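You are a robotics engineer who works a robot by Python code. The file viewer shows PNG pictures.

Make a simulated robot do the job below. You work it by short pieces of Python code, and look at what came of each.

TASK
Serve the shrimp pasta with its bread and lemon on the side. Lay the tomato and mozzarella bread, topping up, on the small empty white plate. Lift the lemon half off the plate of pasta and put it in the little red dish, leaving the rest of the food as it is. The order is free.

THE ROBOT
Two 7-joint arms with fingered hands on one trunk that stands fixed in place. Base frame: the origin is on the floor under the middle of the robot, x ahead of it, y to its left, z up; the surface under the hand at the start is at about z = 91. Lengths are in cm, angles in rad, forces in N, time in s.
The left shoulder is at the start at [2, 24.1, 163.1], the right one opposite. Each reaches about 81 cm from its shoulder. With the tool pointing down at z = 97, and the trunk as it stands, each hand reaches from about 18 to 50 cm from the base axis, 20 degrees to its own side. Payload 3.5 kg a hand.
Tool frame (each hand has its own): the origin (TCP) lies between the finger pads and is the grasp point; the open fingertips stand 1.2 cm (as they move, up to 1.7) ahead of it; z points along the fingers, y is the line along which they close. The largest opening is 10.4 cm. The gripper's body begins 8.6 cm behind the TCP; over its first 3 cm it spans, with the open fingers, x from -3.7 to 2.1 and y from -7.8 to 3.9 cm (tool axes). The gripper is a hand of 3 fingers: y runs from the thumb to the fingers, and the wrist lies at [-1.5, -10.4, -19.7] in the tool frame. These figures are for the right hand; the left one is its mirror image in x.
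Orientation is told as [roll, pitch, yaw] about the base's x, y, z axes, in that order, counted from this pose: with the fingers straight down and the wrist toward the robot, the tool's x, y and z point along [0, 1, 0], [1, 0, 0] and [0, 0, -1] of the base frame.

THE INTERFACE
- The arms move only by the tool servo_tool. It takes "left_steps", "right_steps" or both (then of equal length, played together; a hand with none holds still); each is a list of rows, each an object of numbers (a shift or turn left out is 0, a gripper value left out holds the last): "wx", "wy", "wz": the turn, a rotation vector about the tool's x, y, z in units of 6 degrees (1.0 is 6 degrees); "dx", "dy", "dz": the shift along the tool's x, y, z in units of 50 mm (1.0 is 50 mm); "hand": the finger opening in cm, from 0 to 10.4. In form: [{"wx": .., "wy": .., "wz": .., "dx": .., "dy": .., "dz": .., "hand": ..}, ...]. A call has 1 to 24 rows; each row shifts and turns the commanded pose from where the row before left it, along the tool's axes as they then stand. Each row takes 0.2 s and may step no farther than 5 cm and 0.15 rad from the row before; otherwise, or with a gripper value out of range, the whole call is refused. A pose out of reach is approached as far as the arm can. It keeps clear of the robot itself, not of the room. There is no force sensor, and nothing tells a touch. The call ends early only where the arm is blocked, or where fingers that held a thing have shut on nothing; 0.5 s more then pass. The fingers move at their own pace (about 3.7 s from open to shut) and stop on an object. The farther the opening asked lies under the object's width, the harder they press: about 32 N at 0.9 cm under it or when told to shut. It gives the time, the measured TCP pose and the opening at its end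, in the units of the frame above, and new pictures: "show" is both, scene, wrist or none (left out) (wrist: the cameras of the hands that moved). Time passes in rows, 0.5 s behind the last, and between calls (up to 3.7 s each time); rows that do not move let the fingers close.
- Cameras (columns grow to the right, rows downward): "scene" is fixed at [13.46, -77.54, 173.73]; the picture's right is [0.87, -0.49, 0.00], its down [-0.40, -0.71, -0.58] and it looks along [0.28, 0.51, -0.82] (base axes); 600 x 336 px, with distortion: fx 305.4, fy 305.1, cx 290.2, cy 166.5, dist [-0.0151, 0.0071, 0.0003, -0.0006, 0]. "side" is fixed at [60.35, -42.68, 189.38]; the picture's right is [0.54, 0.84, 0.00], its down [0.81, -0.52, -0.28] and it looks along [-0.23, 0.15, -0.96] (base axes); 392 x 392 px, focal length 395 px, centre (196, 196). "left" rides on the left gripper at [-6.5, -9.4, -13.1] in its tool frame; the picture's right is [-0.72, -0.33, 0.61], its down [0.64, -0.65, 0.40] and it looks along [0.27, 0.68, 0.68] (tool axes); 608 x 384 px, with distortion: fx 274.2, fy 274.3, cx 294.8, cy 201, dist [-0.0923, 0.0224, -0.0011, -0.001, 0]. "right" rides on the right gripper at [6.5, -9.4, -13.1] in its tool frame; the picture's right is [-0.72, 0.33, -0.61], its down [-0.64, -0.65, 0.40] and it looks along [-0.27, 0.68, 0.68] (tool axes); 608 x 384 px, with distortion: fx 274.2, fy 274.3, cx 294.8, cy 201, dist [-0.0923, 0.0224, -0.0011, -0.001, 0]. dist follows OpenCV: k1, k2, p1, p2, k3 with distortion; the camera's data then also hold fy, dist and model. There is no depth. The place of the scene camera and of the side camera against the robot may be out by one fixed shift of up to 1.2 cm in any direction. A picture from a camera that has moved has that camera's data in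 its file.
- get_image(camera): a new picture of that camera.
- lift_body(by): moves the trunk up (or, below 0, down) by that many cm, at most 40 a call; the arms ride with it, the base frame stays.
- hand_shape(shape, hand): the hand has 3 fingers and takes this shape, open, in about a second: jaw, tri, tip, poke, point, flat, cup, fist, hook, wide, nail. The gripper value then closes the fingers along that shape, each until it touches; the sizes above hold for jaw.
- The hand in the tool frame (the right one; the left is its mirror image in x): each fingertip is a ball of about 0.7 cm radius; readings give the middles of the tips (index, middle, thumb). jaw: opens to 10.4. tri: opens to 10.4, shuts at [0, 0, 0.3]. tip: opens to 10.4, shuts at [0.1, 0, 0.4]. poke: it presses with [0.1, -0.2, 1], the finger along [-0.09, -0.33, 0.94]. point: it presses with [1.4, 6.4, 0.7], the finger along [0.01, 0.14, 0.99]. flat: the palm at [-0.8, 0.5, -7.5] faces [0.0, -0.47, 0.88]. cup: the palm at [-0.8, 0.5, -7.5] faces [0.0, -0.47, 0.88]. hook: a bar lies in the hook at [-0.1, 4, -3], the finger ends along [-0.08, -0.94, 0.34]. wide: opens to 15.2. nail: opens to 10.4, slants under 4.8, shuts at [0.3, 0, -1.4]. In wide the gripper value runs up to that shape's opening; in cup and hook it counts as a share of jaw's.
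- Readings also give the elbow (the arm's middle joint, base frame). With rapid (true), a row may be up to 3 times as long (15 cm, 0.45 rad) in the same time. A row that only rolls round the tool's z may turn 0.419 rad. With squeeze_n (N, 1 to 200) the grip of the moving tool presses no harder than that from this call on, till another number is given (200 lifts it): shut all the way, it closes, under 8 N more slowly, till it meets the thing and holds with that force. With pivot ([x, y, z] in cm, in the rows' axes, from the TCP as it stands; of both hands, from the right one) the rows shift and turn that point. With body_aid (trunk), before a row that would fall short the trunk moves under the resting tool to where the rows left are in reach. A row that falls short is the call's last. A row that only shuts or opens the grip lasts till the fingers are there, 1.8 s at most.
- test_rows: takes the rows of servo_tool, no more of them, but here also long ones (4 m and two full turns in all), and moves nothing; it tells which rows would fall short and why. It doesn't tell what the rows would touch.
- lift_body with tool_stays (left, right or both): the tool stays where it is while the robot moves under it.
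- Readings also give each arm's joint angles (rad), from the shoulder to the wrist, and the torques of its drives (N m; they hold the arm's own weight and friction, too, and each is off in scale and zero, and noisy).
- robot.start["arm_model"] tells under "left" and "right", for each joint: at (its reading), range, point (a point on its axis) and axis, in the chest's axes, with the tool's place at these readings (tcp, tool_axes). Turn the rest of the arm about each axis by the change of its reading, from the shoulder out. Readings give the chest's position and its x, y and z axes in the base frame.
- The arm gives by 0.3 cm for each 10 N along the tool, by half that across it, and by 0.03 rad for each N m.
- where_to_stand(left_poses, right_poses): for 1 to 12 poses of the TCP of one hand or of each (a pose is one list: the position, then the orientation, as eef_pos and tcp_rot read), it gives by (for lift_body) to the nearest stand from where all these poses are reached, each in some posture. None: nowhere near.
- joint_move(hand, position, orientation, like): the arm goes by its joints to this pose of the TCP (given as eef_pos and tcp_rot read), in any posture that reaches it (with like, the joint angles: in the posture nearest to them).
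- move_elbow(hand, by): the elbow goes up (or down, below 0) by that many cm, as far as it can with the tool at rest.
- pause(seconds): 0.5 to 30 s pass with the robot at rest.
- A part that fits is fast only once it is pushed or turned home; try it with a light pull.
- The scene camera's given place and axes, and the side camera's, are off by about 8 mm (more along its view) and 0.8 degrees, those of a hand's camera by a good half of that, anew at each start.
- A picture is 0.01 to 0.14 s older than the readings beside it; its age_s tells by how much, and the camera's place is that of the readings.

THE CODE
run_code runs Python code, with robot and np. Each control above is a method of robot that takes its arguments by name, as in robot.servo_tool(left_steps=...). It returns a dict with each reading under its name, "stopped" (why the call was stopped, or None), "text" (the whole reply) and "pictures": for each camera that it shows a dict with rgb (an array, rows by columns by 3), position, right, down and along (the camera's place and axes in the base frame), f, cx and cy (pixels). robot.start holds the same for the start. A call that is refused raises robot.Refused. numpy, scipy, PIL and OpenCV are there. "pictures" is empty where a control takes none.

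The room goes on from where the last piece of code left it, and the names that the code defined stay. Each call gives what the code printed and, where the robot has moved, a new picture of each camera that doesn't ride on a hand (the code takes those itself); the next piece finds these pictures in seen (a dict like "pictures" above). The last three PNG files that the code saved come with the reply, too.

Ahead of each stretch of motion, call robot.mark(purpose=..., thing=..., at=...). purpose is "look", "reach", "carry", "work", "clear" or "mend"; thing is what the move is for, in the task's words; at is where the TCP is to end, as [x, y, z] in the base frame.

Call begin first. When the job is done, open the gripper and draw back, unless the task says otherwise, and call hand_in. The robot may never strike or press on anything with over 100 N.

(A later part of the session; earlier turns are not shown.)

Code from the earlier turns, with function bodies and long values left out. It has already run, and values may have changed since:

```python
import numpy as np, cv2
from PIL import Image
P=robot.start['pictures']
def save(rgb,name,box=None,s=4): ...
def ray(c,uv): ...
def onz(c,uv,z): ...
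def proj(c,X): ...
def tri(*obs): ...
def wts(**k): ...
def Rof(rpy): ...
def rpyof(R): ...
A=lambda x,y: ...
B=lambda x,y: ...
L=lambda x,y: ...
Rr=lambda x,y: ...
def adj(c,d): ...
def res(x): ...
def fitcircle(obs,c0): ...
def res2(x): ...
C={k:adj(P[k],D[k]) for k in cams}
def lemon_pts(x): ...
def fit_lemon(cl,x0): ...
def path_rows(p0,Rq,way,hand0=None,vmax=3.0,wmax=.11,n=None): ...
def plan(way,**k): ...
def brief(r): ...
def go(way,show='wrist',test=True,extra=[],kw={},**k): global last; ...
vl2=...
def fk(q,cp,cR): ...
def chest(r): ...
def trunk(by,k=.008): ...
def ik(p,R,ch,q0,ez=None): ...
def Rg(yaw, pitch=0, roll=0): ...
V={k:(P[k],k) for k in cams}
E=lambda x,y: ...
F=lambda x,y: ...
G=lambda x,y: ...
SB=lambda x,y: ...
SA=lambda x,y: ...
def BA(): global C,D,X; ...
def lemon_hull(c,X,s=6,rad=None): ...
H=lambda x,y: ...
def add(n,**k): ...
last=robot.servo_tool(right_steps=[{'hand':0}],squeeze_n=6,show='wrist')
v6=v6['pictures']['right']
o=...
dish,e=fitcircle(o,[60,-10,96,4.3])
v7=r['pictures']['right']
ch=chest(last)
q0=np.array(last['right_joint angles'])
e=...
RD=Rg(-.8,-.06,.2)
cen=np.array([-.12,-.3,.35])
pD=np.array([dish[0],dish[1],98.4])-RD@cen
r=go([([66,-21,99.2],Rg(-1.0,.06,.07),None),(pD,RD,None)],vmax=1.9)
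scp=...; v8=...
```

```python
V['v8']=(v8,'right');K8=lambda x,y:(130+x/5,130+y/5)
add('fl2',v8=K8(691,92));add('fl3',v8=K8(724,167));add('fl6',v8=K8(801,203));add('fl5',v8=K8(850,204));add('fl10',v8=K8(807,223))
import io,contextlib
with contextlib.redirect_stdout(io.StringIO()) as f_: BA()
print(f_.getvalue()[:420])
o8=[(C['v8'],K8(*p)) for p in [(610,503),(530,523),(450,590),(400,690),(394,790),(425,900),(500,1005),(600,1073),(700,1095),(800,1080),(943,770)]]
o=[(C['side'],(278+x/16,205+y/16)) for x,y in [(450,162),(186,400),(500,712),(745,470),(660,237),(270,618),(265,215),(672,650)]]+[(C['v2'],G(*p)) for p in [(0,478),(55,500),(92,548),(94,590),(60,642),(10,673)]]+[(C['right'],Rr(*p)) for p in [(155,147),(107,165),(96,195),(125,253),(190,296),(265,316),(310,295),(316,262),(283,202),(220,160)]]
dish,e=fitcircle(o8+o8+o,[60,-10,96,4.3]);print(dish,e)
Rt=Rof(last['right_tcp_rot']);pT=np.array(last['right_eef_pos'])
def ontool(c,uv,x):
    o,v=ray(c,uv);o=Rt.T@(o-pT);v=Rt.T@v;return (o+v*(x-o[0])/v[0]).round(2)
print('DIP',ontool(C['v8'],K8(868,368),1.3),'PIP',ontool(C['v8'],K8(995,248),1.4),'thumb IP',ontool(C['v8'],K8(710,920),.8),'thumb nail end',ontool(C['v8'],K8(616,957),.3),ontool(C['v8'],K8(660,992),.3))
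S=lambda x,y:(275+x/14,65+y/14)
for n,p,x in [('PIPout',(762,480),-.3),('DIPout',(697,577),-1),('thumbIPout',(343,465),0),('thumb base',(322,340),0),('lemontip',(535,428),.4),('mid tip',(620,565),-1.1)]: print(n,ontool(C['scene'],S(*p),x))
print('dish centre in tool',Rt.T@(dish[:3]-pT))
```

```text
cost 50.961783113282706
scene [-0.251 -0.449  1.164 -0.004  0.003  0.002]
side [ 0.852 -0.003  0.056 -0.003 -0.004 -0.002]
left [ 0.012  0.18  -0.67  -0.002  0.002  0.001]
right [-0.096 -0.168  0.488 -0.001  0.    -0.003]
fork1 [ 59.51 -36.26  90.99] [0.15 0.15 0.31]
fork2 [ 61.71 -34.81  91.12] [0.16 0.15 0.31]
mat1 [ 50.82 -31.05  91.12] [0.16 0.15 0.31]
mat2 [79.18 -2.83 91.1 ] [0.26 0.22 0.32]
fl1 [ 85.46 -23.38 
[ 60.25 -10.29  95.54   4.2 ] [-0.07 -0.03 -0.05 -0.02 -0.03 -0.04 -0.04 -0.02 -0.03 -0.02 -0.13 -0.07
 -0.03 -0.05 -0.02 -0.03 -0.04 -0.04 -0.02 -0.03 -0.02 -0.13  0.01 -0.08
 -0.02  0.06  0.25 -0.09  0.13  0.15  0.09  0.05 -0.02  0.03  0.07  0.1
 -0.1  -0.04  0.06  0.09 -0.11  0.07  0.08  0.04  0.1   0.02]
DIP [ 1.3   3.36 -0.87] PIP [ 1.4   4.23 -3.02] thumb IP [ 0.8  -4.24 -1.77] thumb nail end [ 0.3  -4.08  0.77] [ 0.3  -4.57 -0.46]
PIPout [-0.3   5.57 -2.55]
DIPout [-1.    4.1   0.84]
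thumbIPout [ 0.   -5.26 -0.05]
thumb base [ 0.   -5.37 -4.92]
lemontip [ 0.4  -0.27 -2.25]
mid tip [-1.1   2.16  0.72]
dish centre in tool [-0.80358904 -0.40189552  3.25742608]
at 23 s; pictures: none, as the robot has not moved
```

```python
RD=Rg(-.8,-.04,.2)
pD=dish[:3]-RD@np.array([-.15,-.15,.6]);print(pD)
robot.mark(purpose='carry',thing='lemon half',at=[float(v) for v in pD])
r=go([(pD,RD,None)],vmax=.8)
if r and not r['stopped']:
    v9=r['pictures']['right'];save(v9['rgb'],'a.png',(130,130,400,384),4)
    if np.linalg.norm(np.array(r['right_eef_pos'])-pD)<.4:
        robot.mark(purpose='clear',thing='lemon half',at=[float(v) for v in pD])
        last=robot.servo_tool(right_steps=[{'hand':5.1}],show='wrist');brief(last)
    v10=robot.get_image(camera='right')['pictures']['right'];save(v10['rgb'],'b.png',(130,130,400,384),4)
    scp=robot.get_image(camera='scene')['pictures']['scene'];save(scp['rgb'],'c.png',(275,65,345,135),14)
```

```text
[ 60.35715738 -10.36041932  96.16334454]
stopped None
time 23.9
right_eef_pos [60.5, -10.37, 96.17]
right_tcp_rot [0.198, -0.05, -0.797]
right_width 4.26
right_fingertips [[0.56, 2.61, 0.34], [-1.1, 2.42, 0.5], [0.03, -3.37, 0.3]]
right_joint angles [0.991, -0.01, -0.609, 1.564, -0.197, -1.932, 1.281]
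right_joint torques [11.8, -1.8, 2.31, 3.65, -0.52, 0.4, 0.09]
right_elbow [31.36, -22.01, 99.37]
left_eef_pos [26.79, -4.83, 70.12]
left_elbow [14.23, 24.46, 88.41]
chest position [5.29, 0.06, 118.19]
chest axes [[0.989, 0.0, -0.1479], [0.0, 1.0, 0.0001], [0.1479, -0.0001, 0.989]]
trunk travel left (down, up) [-27.6, 47.8]
stopped None
time 25.3
right_eef_pos [60.35, -10.45, 96.12]
right_tcp_rot [0.197, -0.049, -0.797]
right_width 4.9
right_fingertips [[0.59, 3.29, 0.42], [-1.15, 3.07, 0.23], [-0.02, -3.14, 0.25]]
right_joint angles [0.991, -0.012, -0.613, 1.566, -0.201, -1.934, 1.281]
right_joint torques [11.53, -1.36, 2.54, 2.61, -0.52, 0.09, 0.04]
right_elbow [31.66, -21.75, 99.61]
left_eef_pos [26.77, -4.81, 70.12]
left_elbow [14.23, 24.46, 88.41]
chest position [5.25, 0.1, 118.19]
chest axes [[0.989, 0.0, -0.1476], [0.0, 1.0, -0.0002], [0.1476, 0.0002, 0.989]]
trunk travel left (down, up) [-27.6, 47.8]
at 25 s; pictures: scene, side, a.png, b.png, c.png
```

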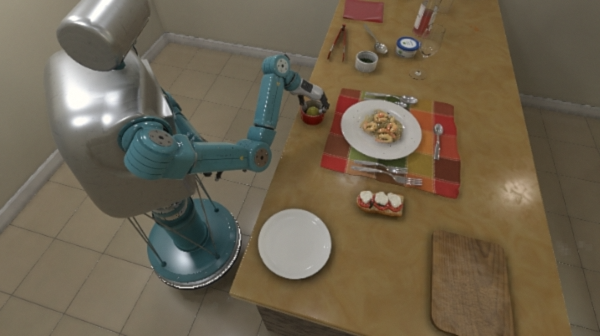

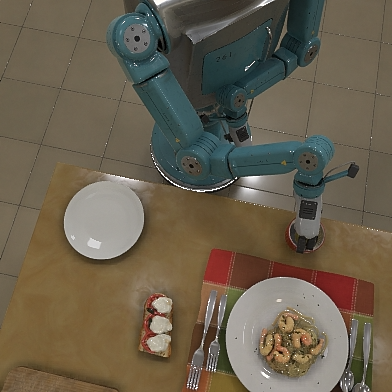

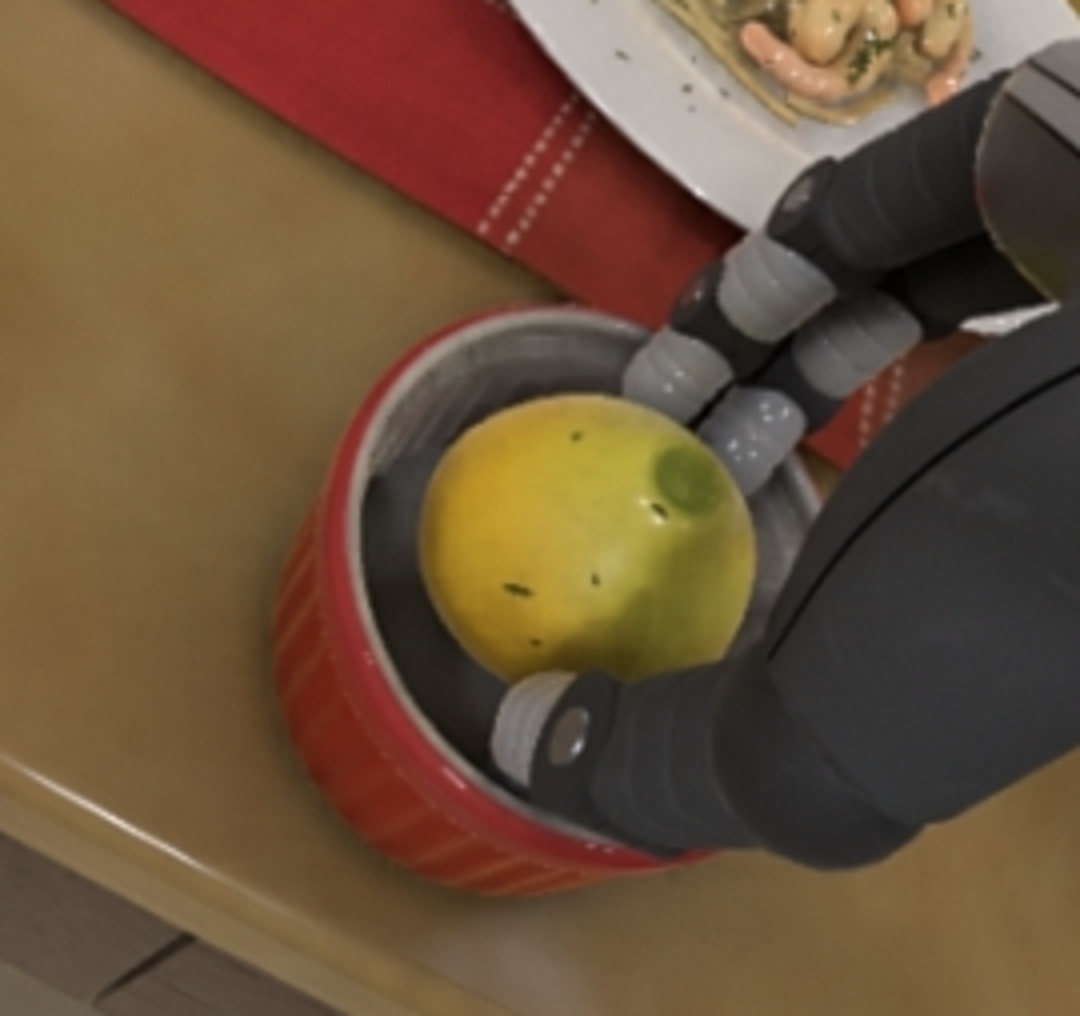

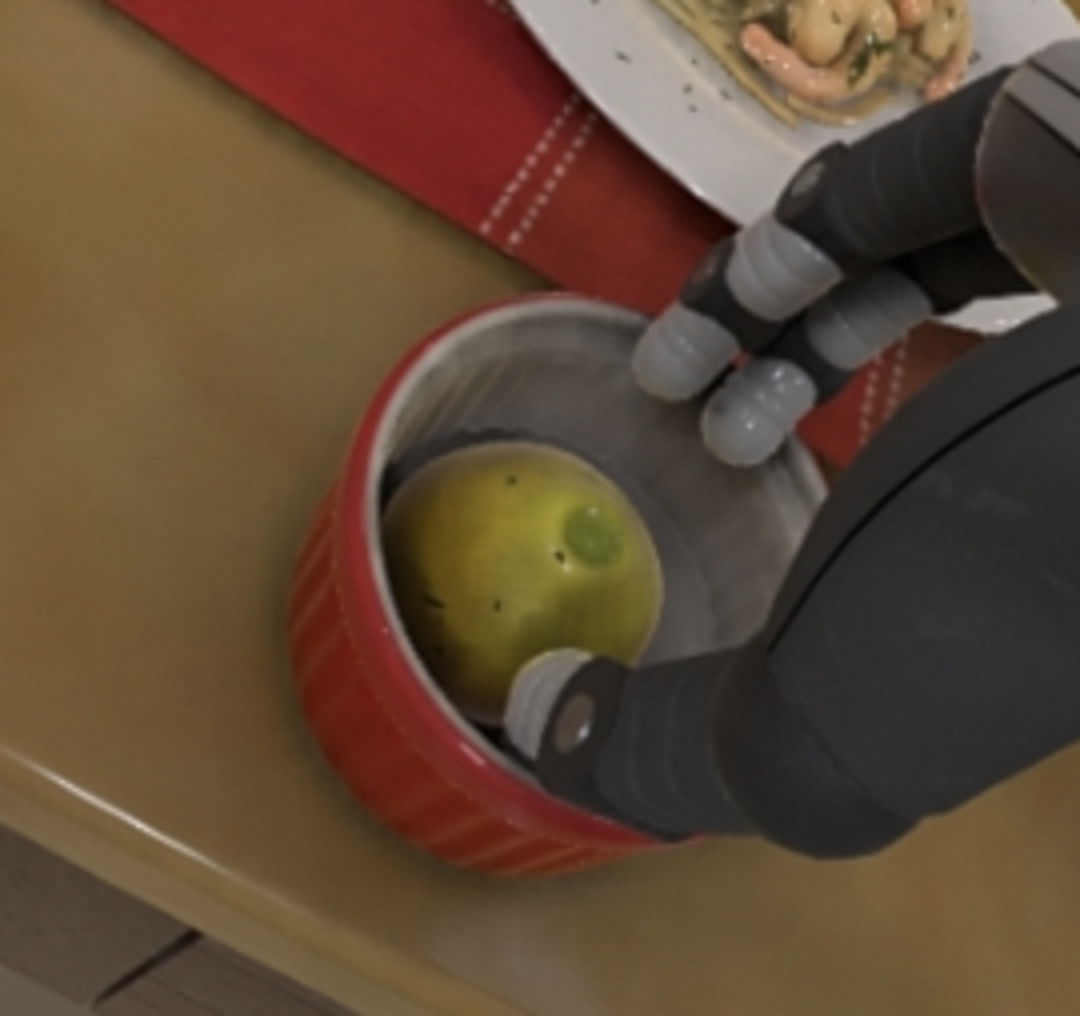

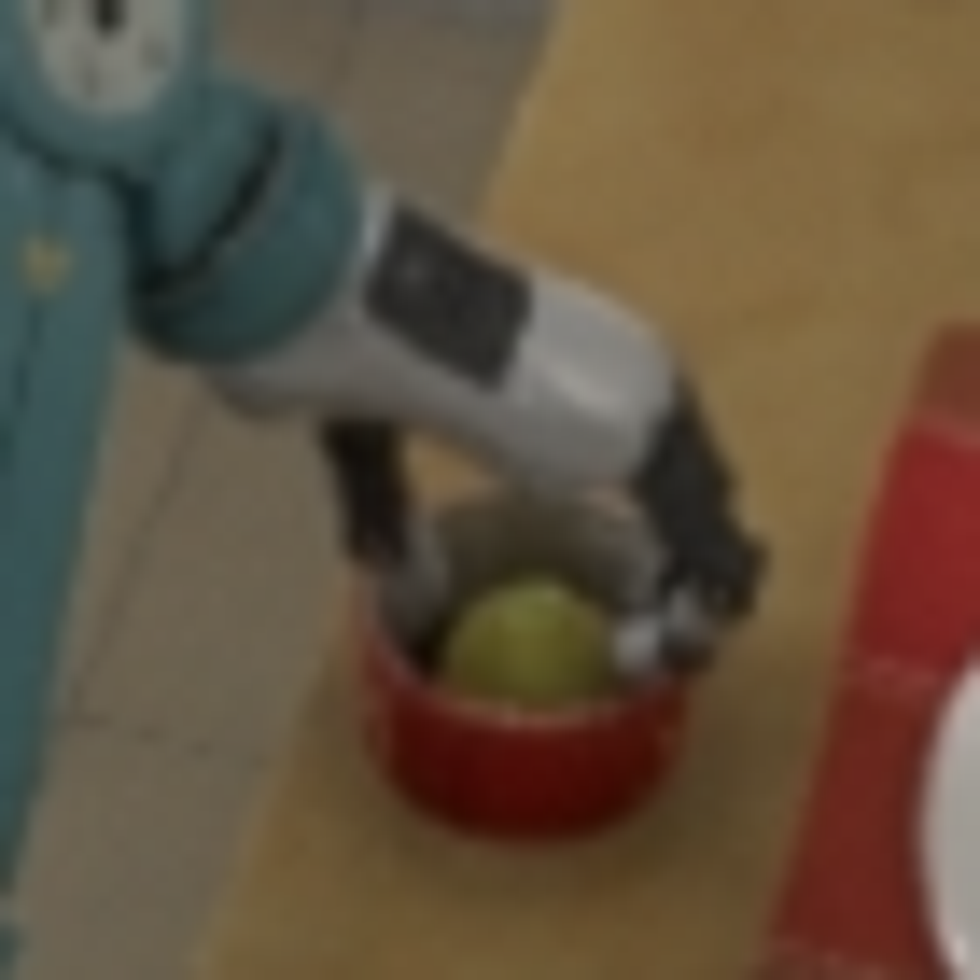

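```python
outl=[(420,143),(490,168),(570,225),(584,330),(578,520),(568,700),(550,850),(400,832),(203,770),(222,570),(255,450),(265,290),(300,205),(350,160)]
O=np.array([onz(C['side'],SB(*p),92.5)[:2] for p in outl]);print(O.round(1))
m=cv2.moments(O.astype(np.float32));bc=np.array([m['m10'],m['m01']])/m['m00'];ang=.5*np.arctan2(2*m['mu11'],m['mu20']-m['mu02']);print(bc,ang,cv2.minAreaRect(O.astype(np.float32)))
e1=O[5]-O[3];e2=O[8]-O[11];print(np.arctan2(e1[1],e1[0]),np.arctan2(e2[1],e2[0]))
RB=Rg(.9,0,-.18)
p0=np.array(last['right_eef_pos'])
way=[(p0+[0,0,2.6],Rg(-.74,-.06,.2),5.1),([61.5,-29,102],Rg(.05,0,0),8.),([bc[0]-.5,bc[1]+.4,98.3],RB,9.4)]
rows=path_rows(p0,Rof(last['right_tcp_rot']),way,5.1,vmax=2.6,wmax=.11)
print(len(rows),max(np.linalg.norm([r['wx'],r['wy'],r['wz']]) for r in rows)*np.radians(6))
t=robot.test_rows(right_steps=rows)['text'];print(t)
if t.startswith('every row'):
    robot.mark(purpose='reach',thing='tomato and mozzarella bread',at=[float(bc[0]),float(bc[1]),92.2])
    last=robot.servo_tool(right_steps=rows);brief(last)
    v11=robot.get_image(camera='right')['pictures']['right'];save(v11['rgb'],'a.png',(0,0,420,384),3.5)
```

```text
[[ 52.8 -47.9]
 [ 54.1 -46.9]
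 [ 56.  -46. ]
 [ 58.  -46.9]
 [ 61.2 -49.1]
 [ 64.2 -51.2]
 [ 66.4 -53. ]
 [ 64.5 -55.4]
 [ 61.2 -58.3]
 [ 58.  -55.9]
 [ 56.3 -54.1]
 [ 53.6 -52.3]
 [ 52.5 -50.7]
 [ 52.3 -49.3]]
[ 58.97582008 -51.88077523] -0.6074298488690799 ((58.684146881103516, -51.5906867980957), (7.585784912109375, 13.83380126953125), 50.877685546875)
-0.6015721814888959 -0.6703246957566757
23 0.1124978400016703
every row is in reach
right fingertips at the last pose, as now bent (base frame): [[60.1, -48.6, 97.5], [61.3, -49.8, 97.9], [56.6, -53.9, 97.7]]
stopped None
time 30.4
right_eef_pos [58.45, -51.43, 97.98]
right_tcp_rot [-0.177, 0.001, 0.9]
right_width 9.49
right_fingertips [[0.7, 5.38, 0.38], [-1.13, 5.36, 0.39], [0.08, -5.53, 0.32]]
right_joint angles [1.19, 0.852, -0.25, 0.864, 1.241, -1.567, -1.253]
right_joint torques [11.01, 6.14, 3.49, 3.78, 0.57, 0.28, 0.12]
right_elbow [26.1, -46.16, 109.77]
left_eef_pos [26.79, -4.82, 70.12]
left_elbow [14.4, 24.3, 88.64]
chest position [5.26, 0.07, 118.24]
chest axes [[0.9891, 0.0, -0.1474], [0.0, 1.0, 0.0], [0.1474, 0.0, 0.9891]]
trunk travel left (down, up) [-27.6, 47.8]
at 30 s; pictures: scene, side, a.png
```

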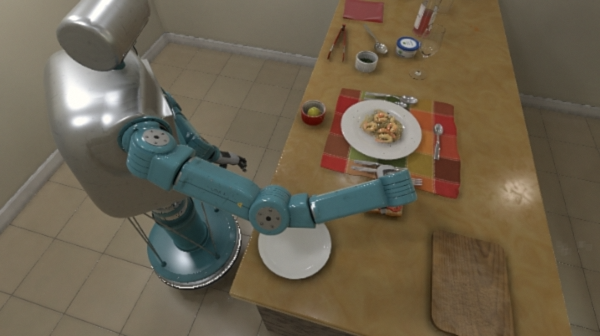

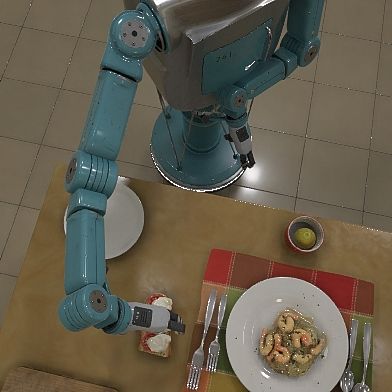

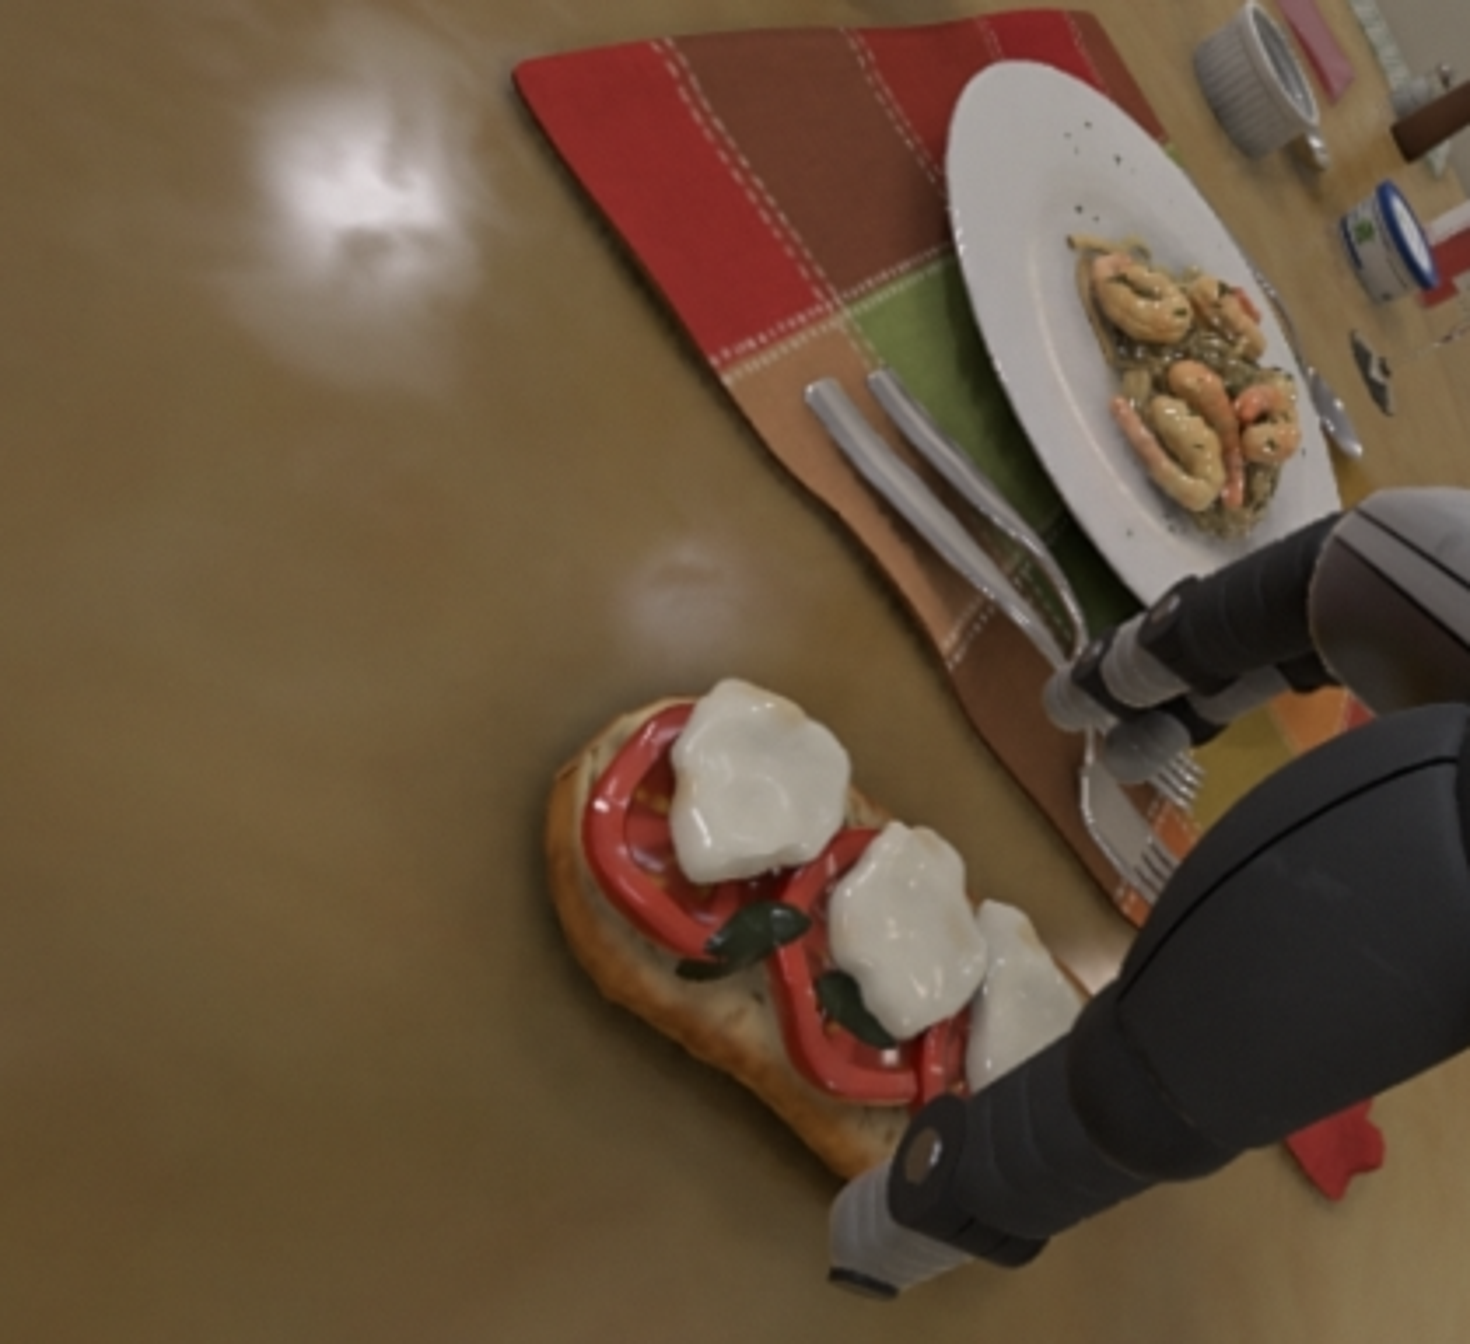

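```python
V['v11']=(v11,'right')
add('fork1',v11=H(818,384));add('fork2',v11=H(878,372));add('mat1',v11=H(514,66));add('seam',v11=H(719,373));add('fl2',v11=H(1118,159));add('fl3',v11=H(1089,125));add('fl5',v11=H(1079,209));add('fl4',v11=H(1130,533));add('fl6',v11=H(1077,150))
add('leaf1',v11=H(680,971),side=SB(293,314),scene=SA(345,465))
add('m2tip',v11=H(900,1035),side=SB(328,512))
with contextlib.redirect_stdout(io.StringIO()) as f_: BA()
print('\n'.join(l for l in f_.getvalue().split('\n') if not l.startswith(('fl','ls'))))
O=np.array([onz(C['side'],SB(*p),92.2)[:2] for p in outl])
m=cv2.moments(O.astype(np.float32));bc=np.array([m['m10'],m['m01']])/m['m00'];print(bc)
yaw=.93;U=np.array([[np.sin(yaw),-np.cos(yaw)],[np.cos(yaw),np.sin(yaw)]])
print(((O-bc)@U.T).round(2))
for z in (91,91.5):
    print(z,[((onz(C['v11'],H(*p),z)[:2]-bc)@U.T).round(2) for p in [(547,850),(605,992),(735,1080),(840,1182)]])
print('mat edge',[((onz(C['v11'],H(*p),91)[:2]-bc)@U.T).round(2) for p in [(950,680),(1050,830),(1130,920)]])
o=[(C['scene'],A(*p)) for p in [(274,693),(91,868),(274,1046),(457,872)]]+[(C['side'],B(*p)) for p in [(275,84),(96,250),(245,398),(417,225)]]+[(C['right'],(x/2,y/2)) for x,y in [(495,522),(383,645),(420,553),(570,566),(410,740)]]+[(C['v2'],G(*p)) for p in [(715,950),(740,910),(830,876),(880,912),(903,955)]]+[(C['v3'],H(*p)) for p in [(1198,1290),(1207,1230),(1360,1143),(1395,1180)]]
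wp,e=fitcircle(o,[29,-50,93,10]);print('white plate',wp,e)
im=cv2.resize(np.asarray(v11['rgb']).astype(np.uint8),None,fx=3.5,fy=3.5,interpolation=cv2.INTER_CUBIC)
for z,col in ((91.0,(0,0,255)),(92.2,(0,255,0))):
    cv2.polylines(im,[(proj(C['v11'],np.c_[O,np.full(len(O),z)])*3.5).astype(np.int32)],True,col,1)
Image.fromarray(im[600:1344,480:1300]).save('b.png')
```

```text
cost 72.13125272632065
scene [-0.068 -0.626  0.925 -0.004  0.002  0.004]
side [ 1.089  0.062 -0.188 -0.002 -0.005 -0.001]
left [-0.124  0.088 -0.556 -0.003  0.002  0.   ]
right [-0.295 -0.346  0.395 -0.002  0.003 -0.005]
fork1 [ 59.68 -36.15  91.11] [0.08 0.08 0.3 ]
fork2 [ 61.88 -34.73  91.18] [0.08 0.08 0.3 ]
mat1 [ 50.99 -30.95  91.21] [0.09 0.1  0.29]
mat2 [79.39 -2.73 91.07] [0.19 0.15 0.32]
seam [ 56.58 -37.28  91.26] [0.08 0.09 0.3 ]
ltip [ 69.52 -26.55  95.87] [0.09 0.09 0.3 ]
oil1 [ 56.22 -46.77  93.59] [0.09 0.12 0.35]
oil3 [ 63.28 -51.62  93.66] [0.11 0.13 0.36]
bc [ 66.59 -53.22  92.34] [0.12 0.11 0.35]
nood [ 72.3  -23.85  91.99] [0.11 0.1  0.33]
leaf1 [ 54.49 -51.85  93.09] [0.12 0.08 0.35]
m2tip [ 58.41 -53.36  94.29] [0.14 0.08 0.33]

[ 59.11068333 -51.88987985]
[[-7.39 -0.48]
 [-6.97  1.09]
 [-5.89  2.93]
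 [-3.74  3.41]
 [ 0.14  3.61]
 [ 3.74  3.7 ]
 [ 6.7   3.57]
 [ 6.57  0.42]
 [ 5.64 -3.82]
 [ 1.66 -3.85]
 [-0.8  -3.4 ]
 [-4.1  -3.53]
 [-5.92 -2.95]
 [-6.93 -1.97]]
91 [array([-6.46, -1.69]), array([-3.96, -3.14]), array([-0.66, -3.05]), array([ 2.73, -3.53])]
91.5 [array([-6.55, -1.89]), array([-4.13, -3.29]), array([-0.92, -3.21]), array([ 2.38, -3.68])]
mat edge [array([-0.8 ,  9.15]), array([4.54, 7.99]), array([8.89, 7.83])]
white plate [ 30.39 -49.82  92.99  10.03] [ 0.03  0.04  0.07 -0.05  0.09  0.03 -0.07 -0.05  0.06 -0.15  0.04 -0.13
 -0.17 -0.    0.06 -0.02 -0.04 -0.12  0.07  0.09 -0.05  0.28]
at 30 s; pictures: b.png
```

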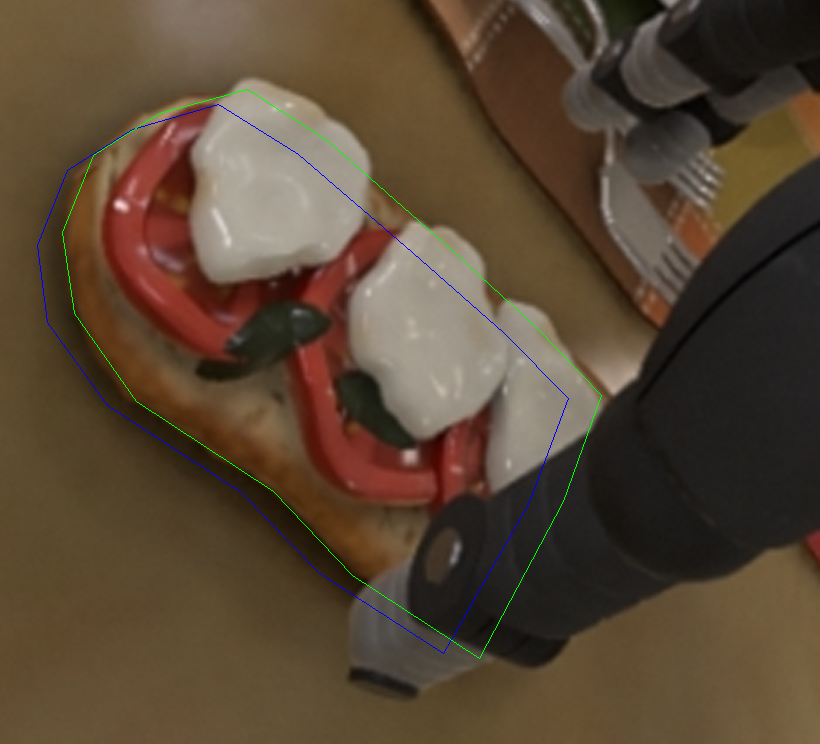

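```python
RB=Rg(.93,0,-.15);pB=np.array([58.9,-51.65,92.28])
robot.mark(purpose='reach',thing='tomato and mozzarella bread',at=[float(v) for v in pB])
r=go([(pB,RB,None)],vmax=1.3)
if r:
    v12=robot.get_image(camera='right')['pictures']['right'];save(v12['rgb'],'a.png',(150,130,420,384),5)
    sdp=robot.get_image(camera='side')['pictures']['side'];save(sdp['rgb'],'b.png',(110,280,200,370),10)
```

```text
stopped None
time 32.1
right_eef_pos [58.87, -51.69, 92.26]
right_tcp_rot [-0.155, -0.006, 0.925]
right_width 9.49
right_fingertips [[0.7, 5.38, 0.38], [-1.13, 5.36, 0.39], [0.08, -5.53, 0.32]]
right_joint angles [1.187, 0.794, -0.258, 0.667, 1.236, -1.492, -1.417]
right_joint torques [12.25, 5.32, 2.77, 3.82, 0.58, 0.24, 0.06]
right_elbow [27.38, -45.1, 109.04]
left_eef_pos [26.79, -4.82, 70.12]
left_elbow [14.4, 24.3, 88.64]
chest position [5.26, 0.07, 118.24]
chest axes [[0.9891, 0.0, -0.1474], [0.0, 1.0, 0.0], [0.1474, 0.0, 0.9891]]
trunk travel left (down, up) [-27.6, 47.8]
at 32 s; pictures: scene, side, a.png, b.png
```

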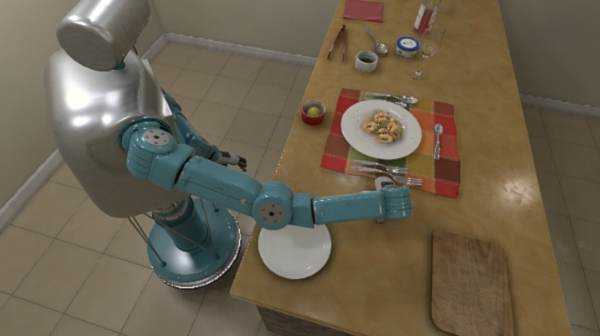

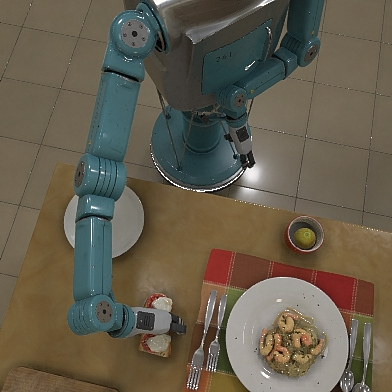

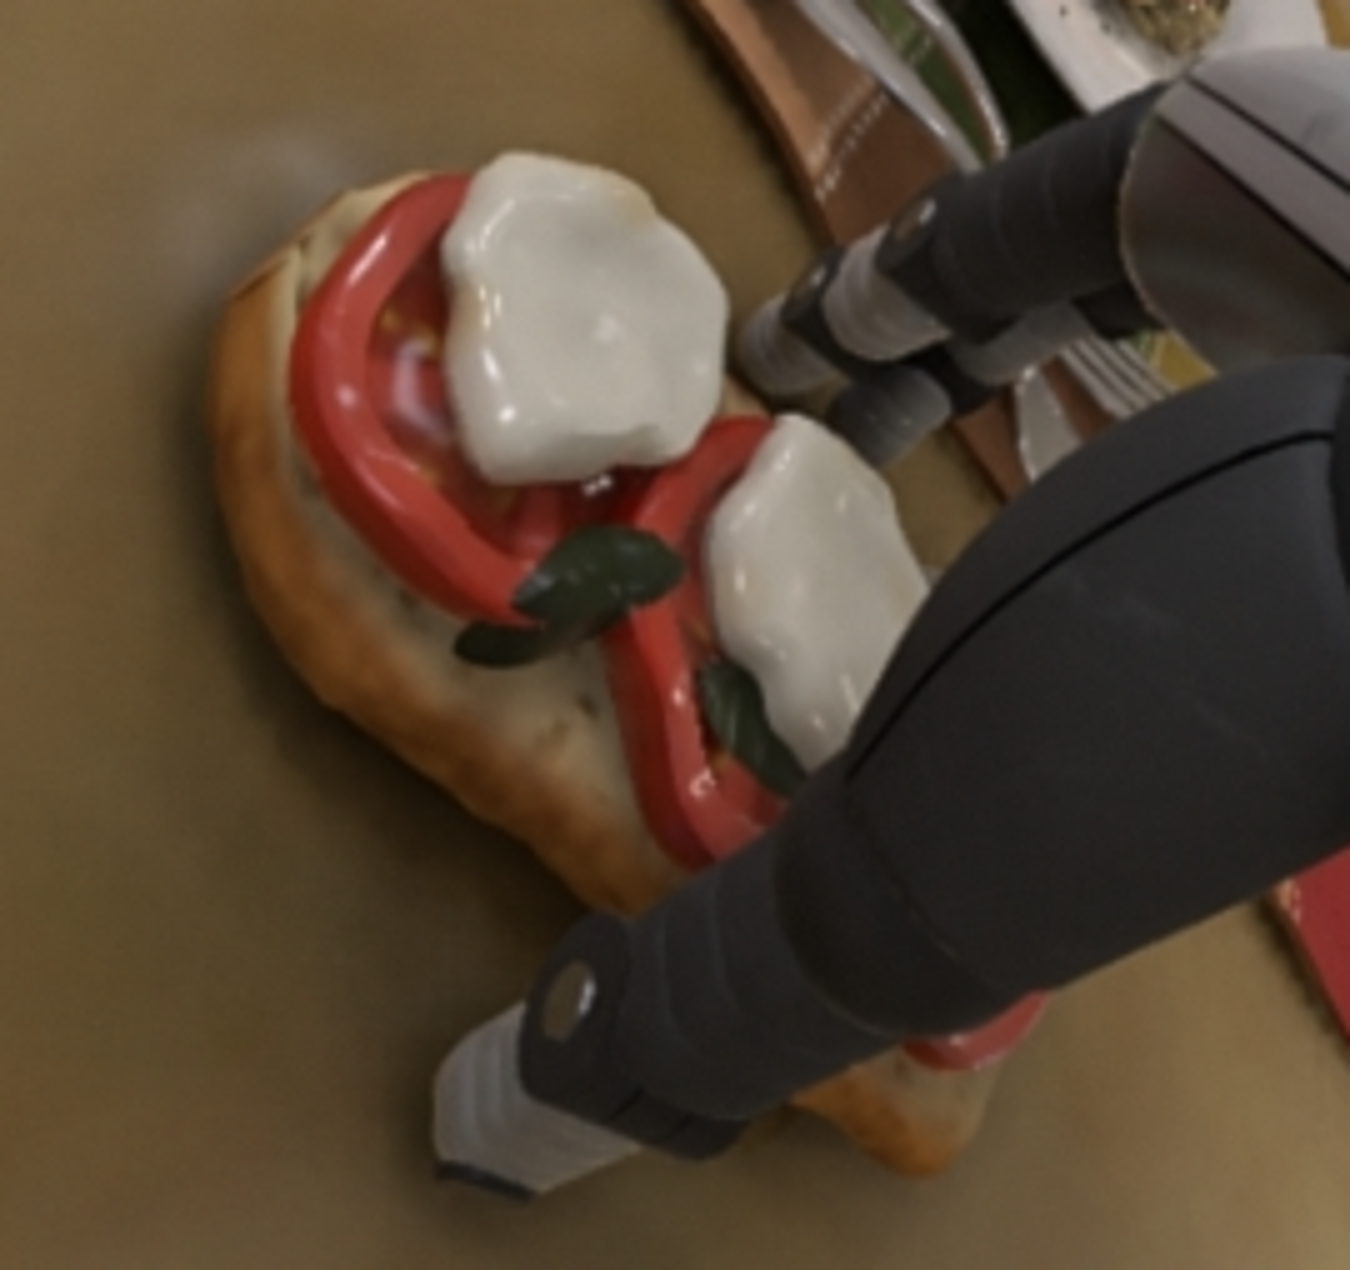

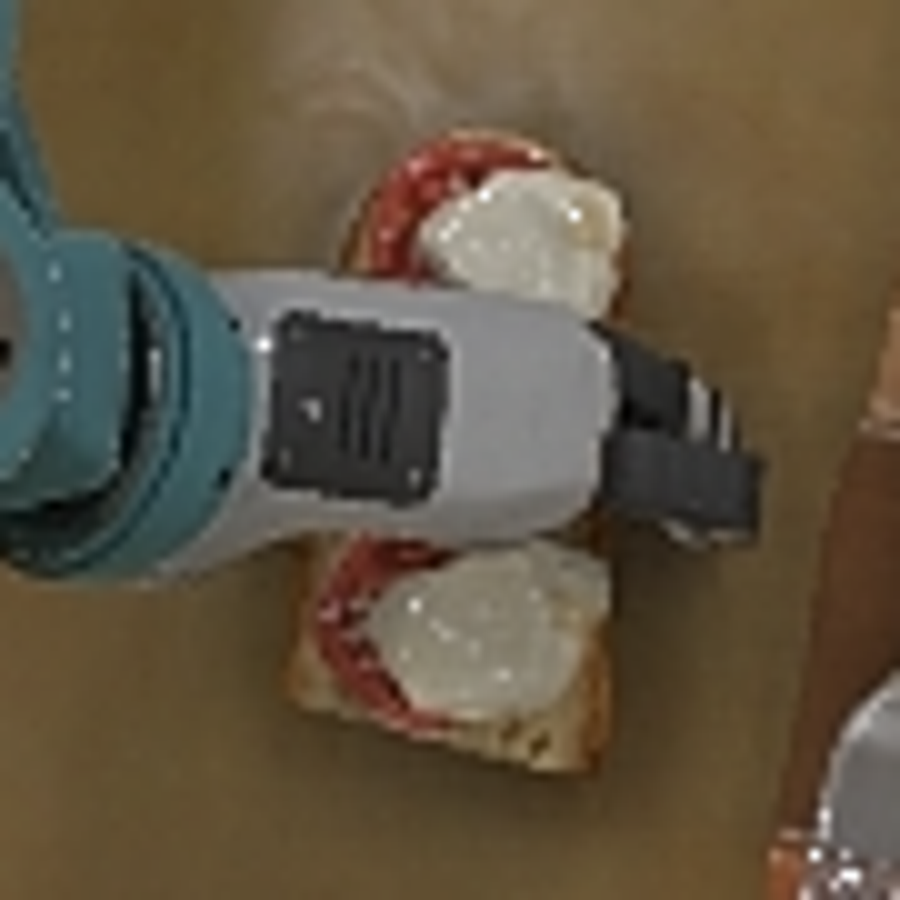

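```python
last=robot.servo_tool(right_steps=[{'hand':0}],squeeze_n=8);brief(last)
v13=robot.get_image(camera='right')['pictures']['right'];save(v13['rgb'],'a.png',(150,130,420,384),4)
```

```text
stopped None
time 36.0
right_eef_pos [58.88, -51.69, 92.28]
right_tcp_rot [-0.155, -0.006, 0.925]
right_width 4.42
right_fingertips [[0.56, 1.39, 0.39], [-1.05, 1.58, 0.37], [-0.03, -4.57, 0.32]]
right_joint angles [1.187, 0.794, -0.258, 0.668, 1.234, -1.492, -1.415]
right_joint torques [11.56, 5.82, 2.82, 3.59, 0.61, 0.25, 0.02]
right_elbow [27.38, -45.1, 109.04]
left_eef_pos [26.79, -4.83, 70.12]
left_elbow [14.4, 24.3, 88.64]
chest position [5.28, 0.06, 118.24]
chest axes [[0.9891, 0.0, -0.1475], [0.0, 1.0, 0.0], [0.1475, 0.0, 0.9891]]
trunk travel left (down, up) [-27.6, 47.8]
at 36 s; pictures: scene, side, a.png
```

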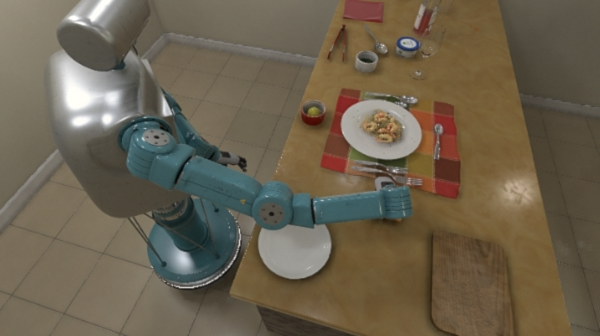

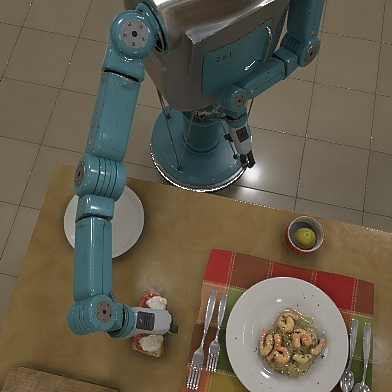

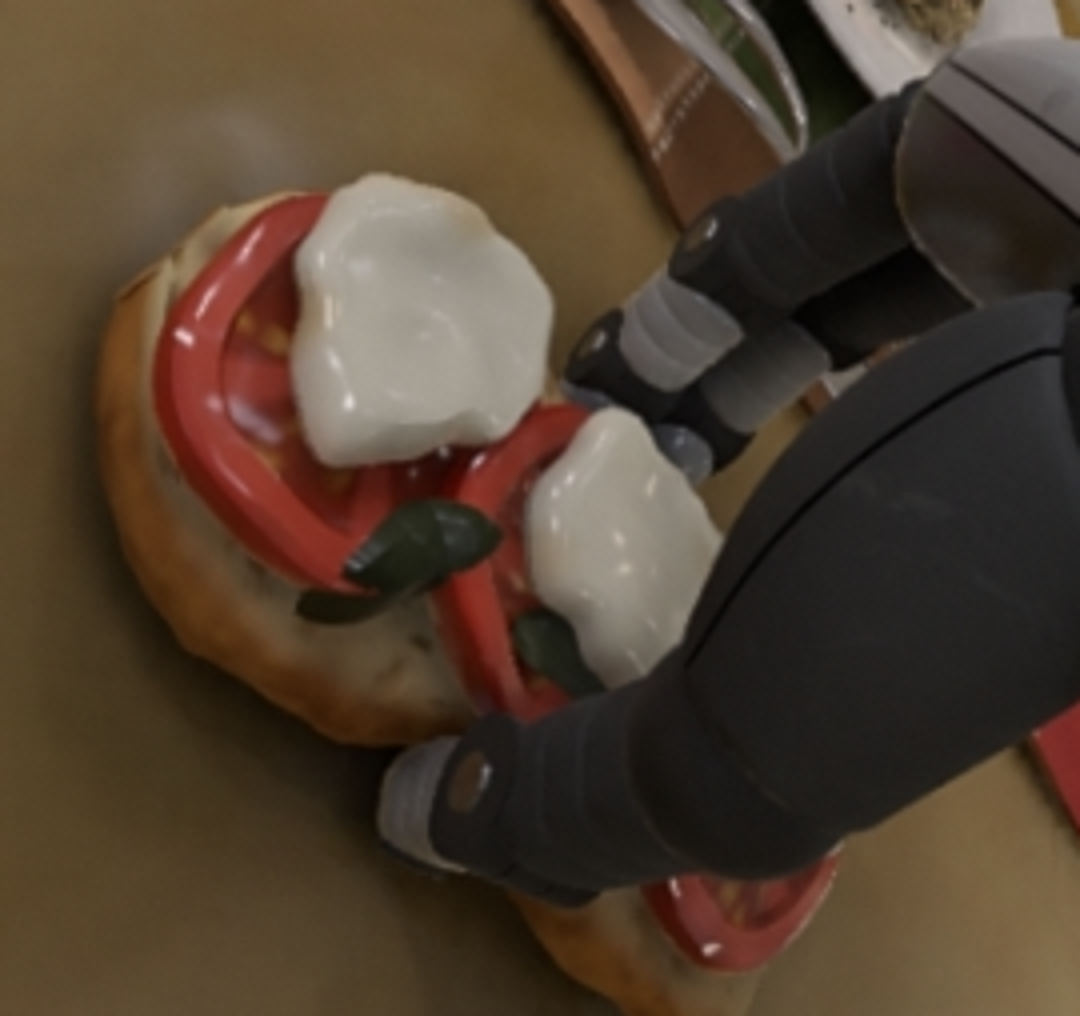

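```python
robot.mark(purpose='carry',thing='tomato and mozzarella bread',at=[31.2,-49.0,93.0])
r=go([(np.array(last['right_eef_pos'])+[-.3,0,2.0],Rof(last['right_tcp_rot']),None)],vmax=.7,kw=dict(squeeze_n=4))
v14=robot.get_image(camera='right')['pictures']['right'];save(v14['rgb'],'a.png',(150,130,420,384),4)
sdp=robot.get_image(camera='side')['pictures']['side'];save(sdp['rgb'],'b.png',(110,280,200,370),10)
```

```text
stopped None
time 37.6
right_eef_pos [58.7, -51.68, 94.35]
right_tcp_rot [-0.144, -0.006, 0.925]
right_width 4.04
right_fingertips [[0.56, 1.39, 0.39], [-1.02, 1.49, 0.37], [-0.02, -4.39, 0.34]]
right_joint angles [1.208, 0.81, -0.258, 0.707, 1.234, -1.536, -1.374]
right_joint torques [12.7, 5.11, 2.98, 3.76, 0.65, 0.27, 0.02]
right_elbow [27.19, -45.5, 109.56]
left_eef_pos [26.8, -4.83, 70.12]
left_elbow [14.4, 24.3, 88.64]
chest position [5.28, 0.06, 118.24]
chest axes [[0.9891, 0.0, -0.1475], [0.0, 1.0, 0.0001], [0.1475, -0.0001, 0.9891]]
trunk travel left (down, up) [-27.6, 47.8]
at 38 s; pictures: scene, side, a.png, b.png
```

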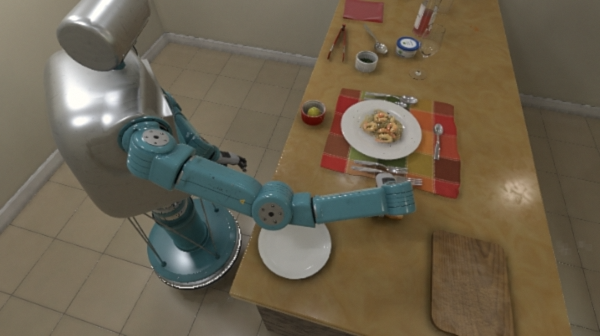

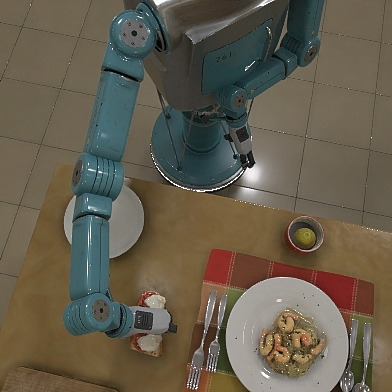

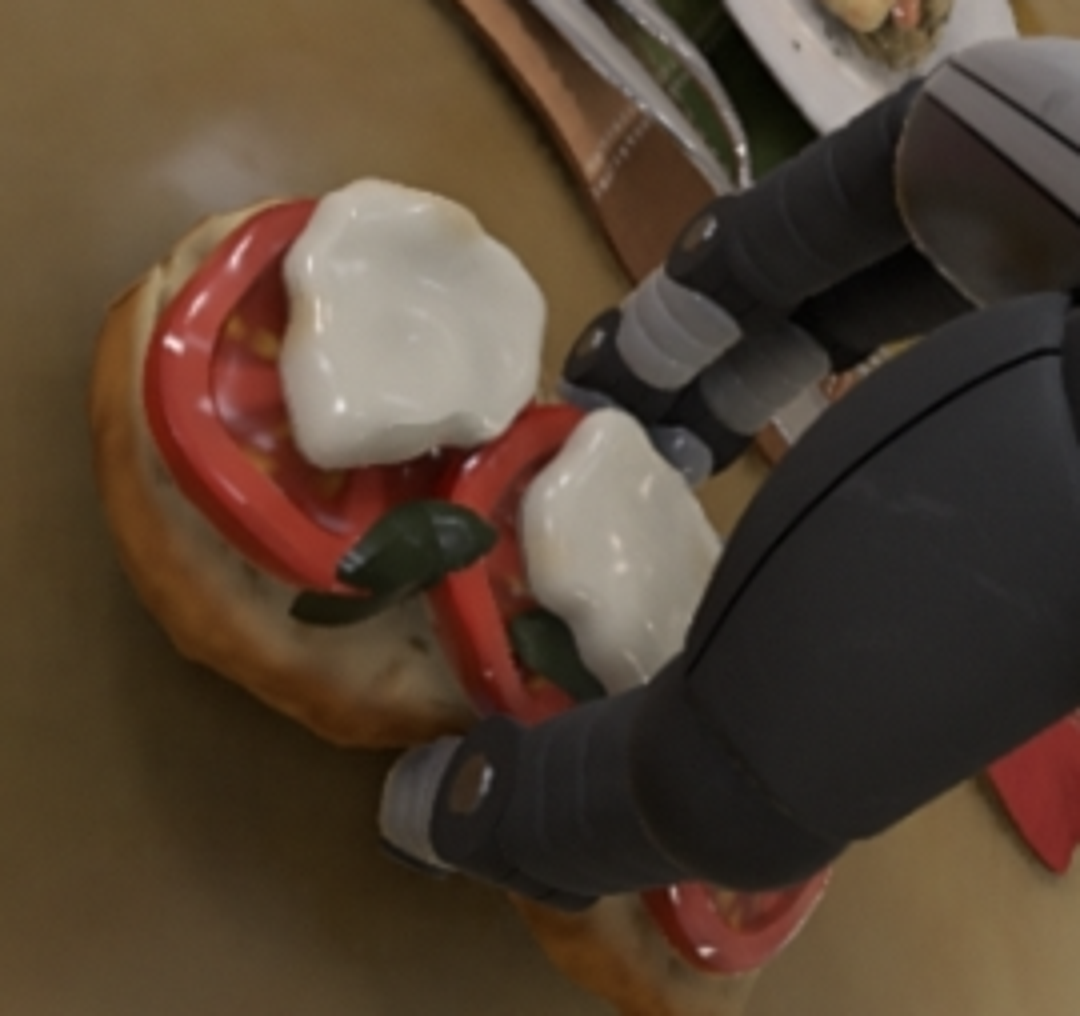

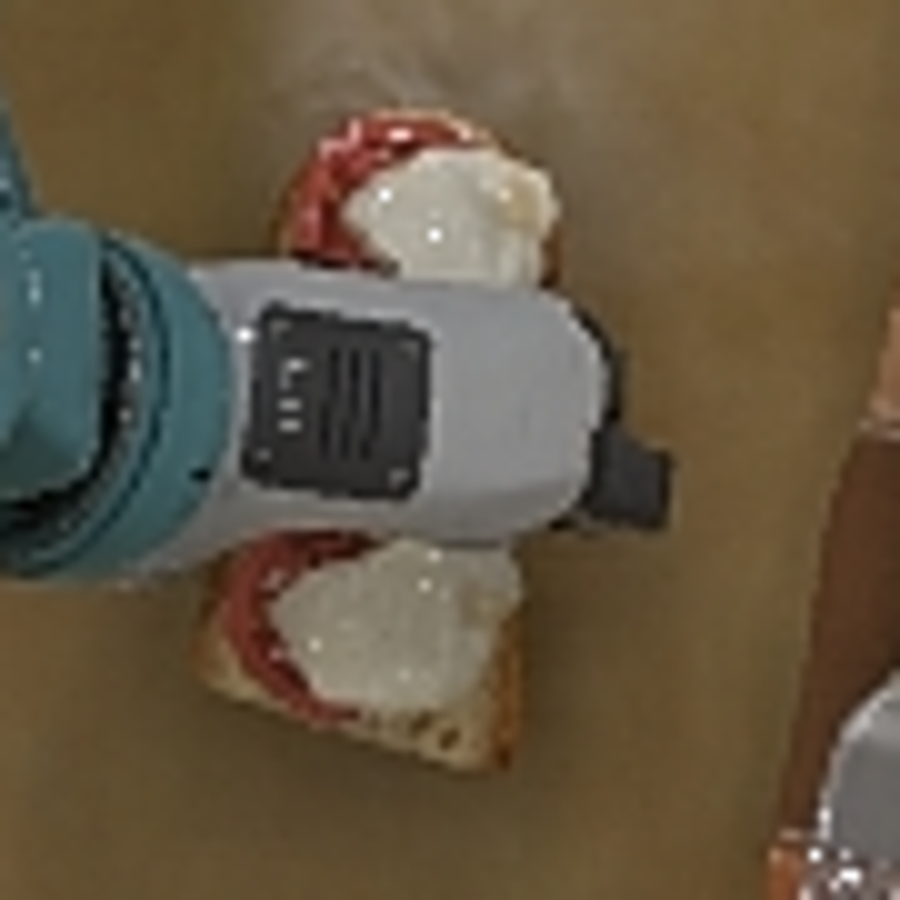

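```python
RP=Rg(.65,0,-.15)
pP=np.r_[wp[:2],93.1]+.9*RP[:,1]+.25*np.r_[RP[:2,0],0];print(pP)
robot.mark(purpose='carry',thing='tomato and mozzarella bread',at=[float(v) for v in pP])
last=robot.lift_body(by=9);brief(last)
q=np.array(last['right_joint angles']);ch=chest(last);p0=np.array(last['right_eef_pos']);ok=True
for t in np.linspace(0,1,7)[1:]:
    q,e,el,d=ik(p0*(1-t)+t*pP,Rg(.93*(1-t)+t*.65,0,-.15),ch,q);print(q.round(2),round(e,2),el.round(1),round(d,1));ok&=el[2]>99
if ok and not last['stopped'] and last['right_width']>3 and last['right_eef_pos'][2]>100:
    r=go([(pP+[4,-.3,5.2],Rg(.68,0,-.15),None),(pP+[0,0,2.2],RP,None)],vmax=2.4)
v15=robot.get_image(camera='right')['pictures']['right'];save(v15['rgb'],'a.png',(0,0,420,384),3.5)
sdp=robot.get_image(camera='side')['pictures']['side'];save(sdp['rgb'],'b.png',(45,160,165,280),8)
scp=robot.get_image(camera='scene')['pictures']['scene'];save(scp['rgb'],'c.png',(240,185,350,295),8)
```

```text
[ 30.95687772 -49.07854608  93.1       ]
stopped None
time 39.3
right_eef_pos [58.82, -51.7, 103.27]
right_tcp_rot [-0.151, -0.002, 0.924]
right_width 3.96
right_fingertips [[0.56, 1.39, 0.39], [-1.19, 1.47, 0.48], [-0.02, -4.39, 0.34]]
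right_joint angles [1.396, 0.658, -0.03, 0.274, 0.831, -1.491, -1.602]
right_joint torques [13.1, 2.96, 1.21, 4.78, 0.82, 0.0, 0.1]
right_elbow [28.67, -42.44, 123.67]
left_eef_pos [26.85, -4.93, 79.13]
left_elbow [13.88, 24.0, 98.34]
chest position [2.86, -0.03, 127.34]
chest axes [[0.9967, 0.0001, -0.0806], [0.0, 1.0, 0.0003], [0.0806, -0.0003, 0.9967]]
trunk travel left (down, up) [-36.6, 38.8]
[ 0.92  0.69  0.17  0.95  0.94 -1.66 -1.33] 0.0 [ 23.7 -43.8 114. ] 54.2
[ 0.64  0.69  0.34  1.26  0.98 -1.71 -1.21] 0.0 [ 19.3 -43.9 109.4] 50.2
[ 0.42  0.64  0.5   1.5   0.99 -1.74 -1.15] 0.0 [ 15.1 -43.3 106.1] 46.4
[ 0.24  0.58  0.64  1.68  1.   -1.76 -1.12] 0.0 [ 11.  -42.  103.5] 43.0
[ 0.08  0.49  0.78  1.83  1.01 -1.77 -1.12] 0.0 [  6.9 -40.1 101.5] 40.0
[-0.05  0.4   0.89  1.95  1.02 -1.77 -1.14] 0.0 [  3.  -37.8 100.2] 37.4
stopped None
time 43.2
right_eef_pos [30.66, -49.22, 95.43]
right_tcp_rot [-0.143, 0.0, 0.655]
right_width 3.09
right_fingertips [[0.68, 0.94, 0.39], [-1.07, 1.12, 0.55], [0.06, -4.15, 0.32]]
right_joint angles [-0.155, 0.52, 0.869, 1.979, 1.157, -1.703, -1.018]
right_joint torques [2.16, 9.61, 3.12, 3.85, 0.51, 0.38, 0.11]
right_elbow [0.87, -41.02, 102.27]
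left_eef_pos [26.81, -4.92, 79.16]
left_elbow [14.02, 24.28, 98.0]
chest position [2.92, -0.0, 127.2]
chest axes [[0.9967, 0.0, -0.0807], [0.0, 1.0, 0.0001], [0.0807, -0.0001, 0.9967]]
trunk travel left (down, up) [-36.6, 38.8]
at 43 s; pictures: scene, side, a.png, b.png, c.png
```

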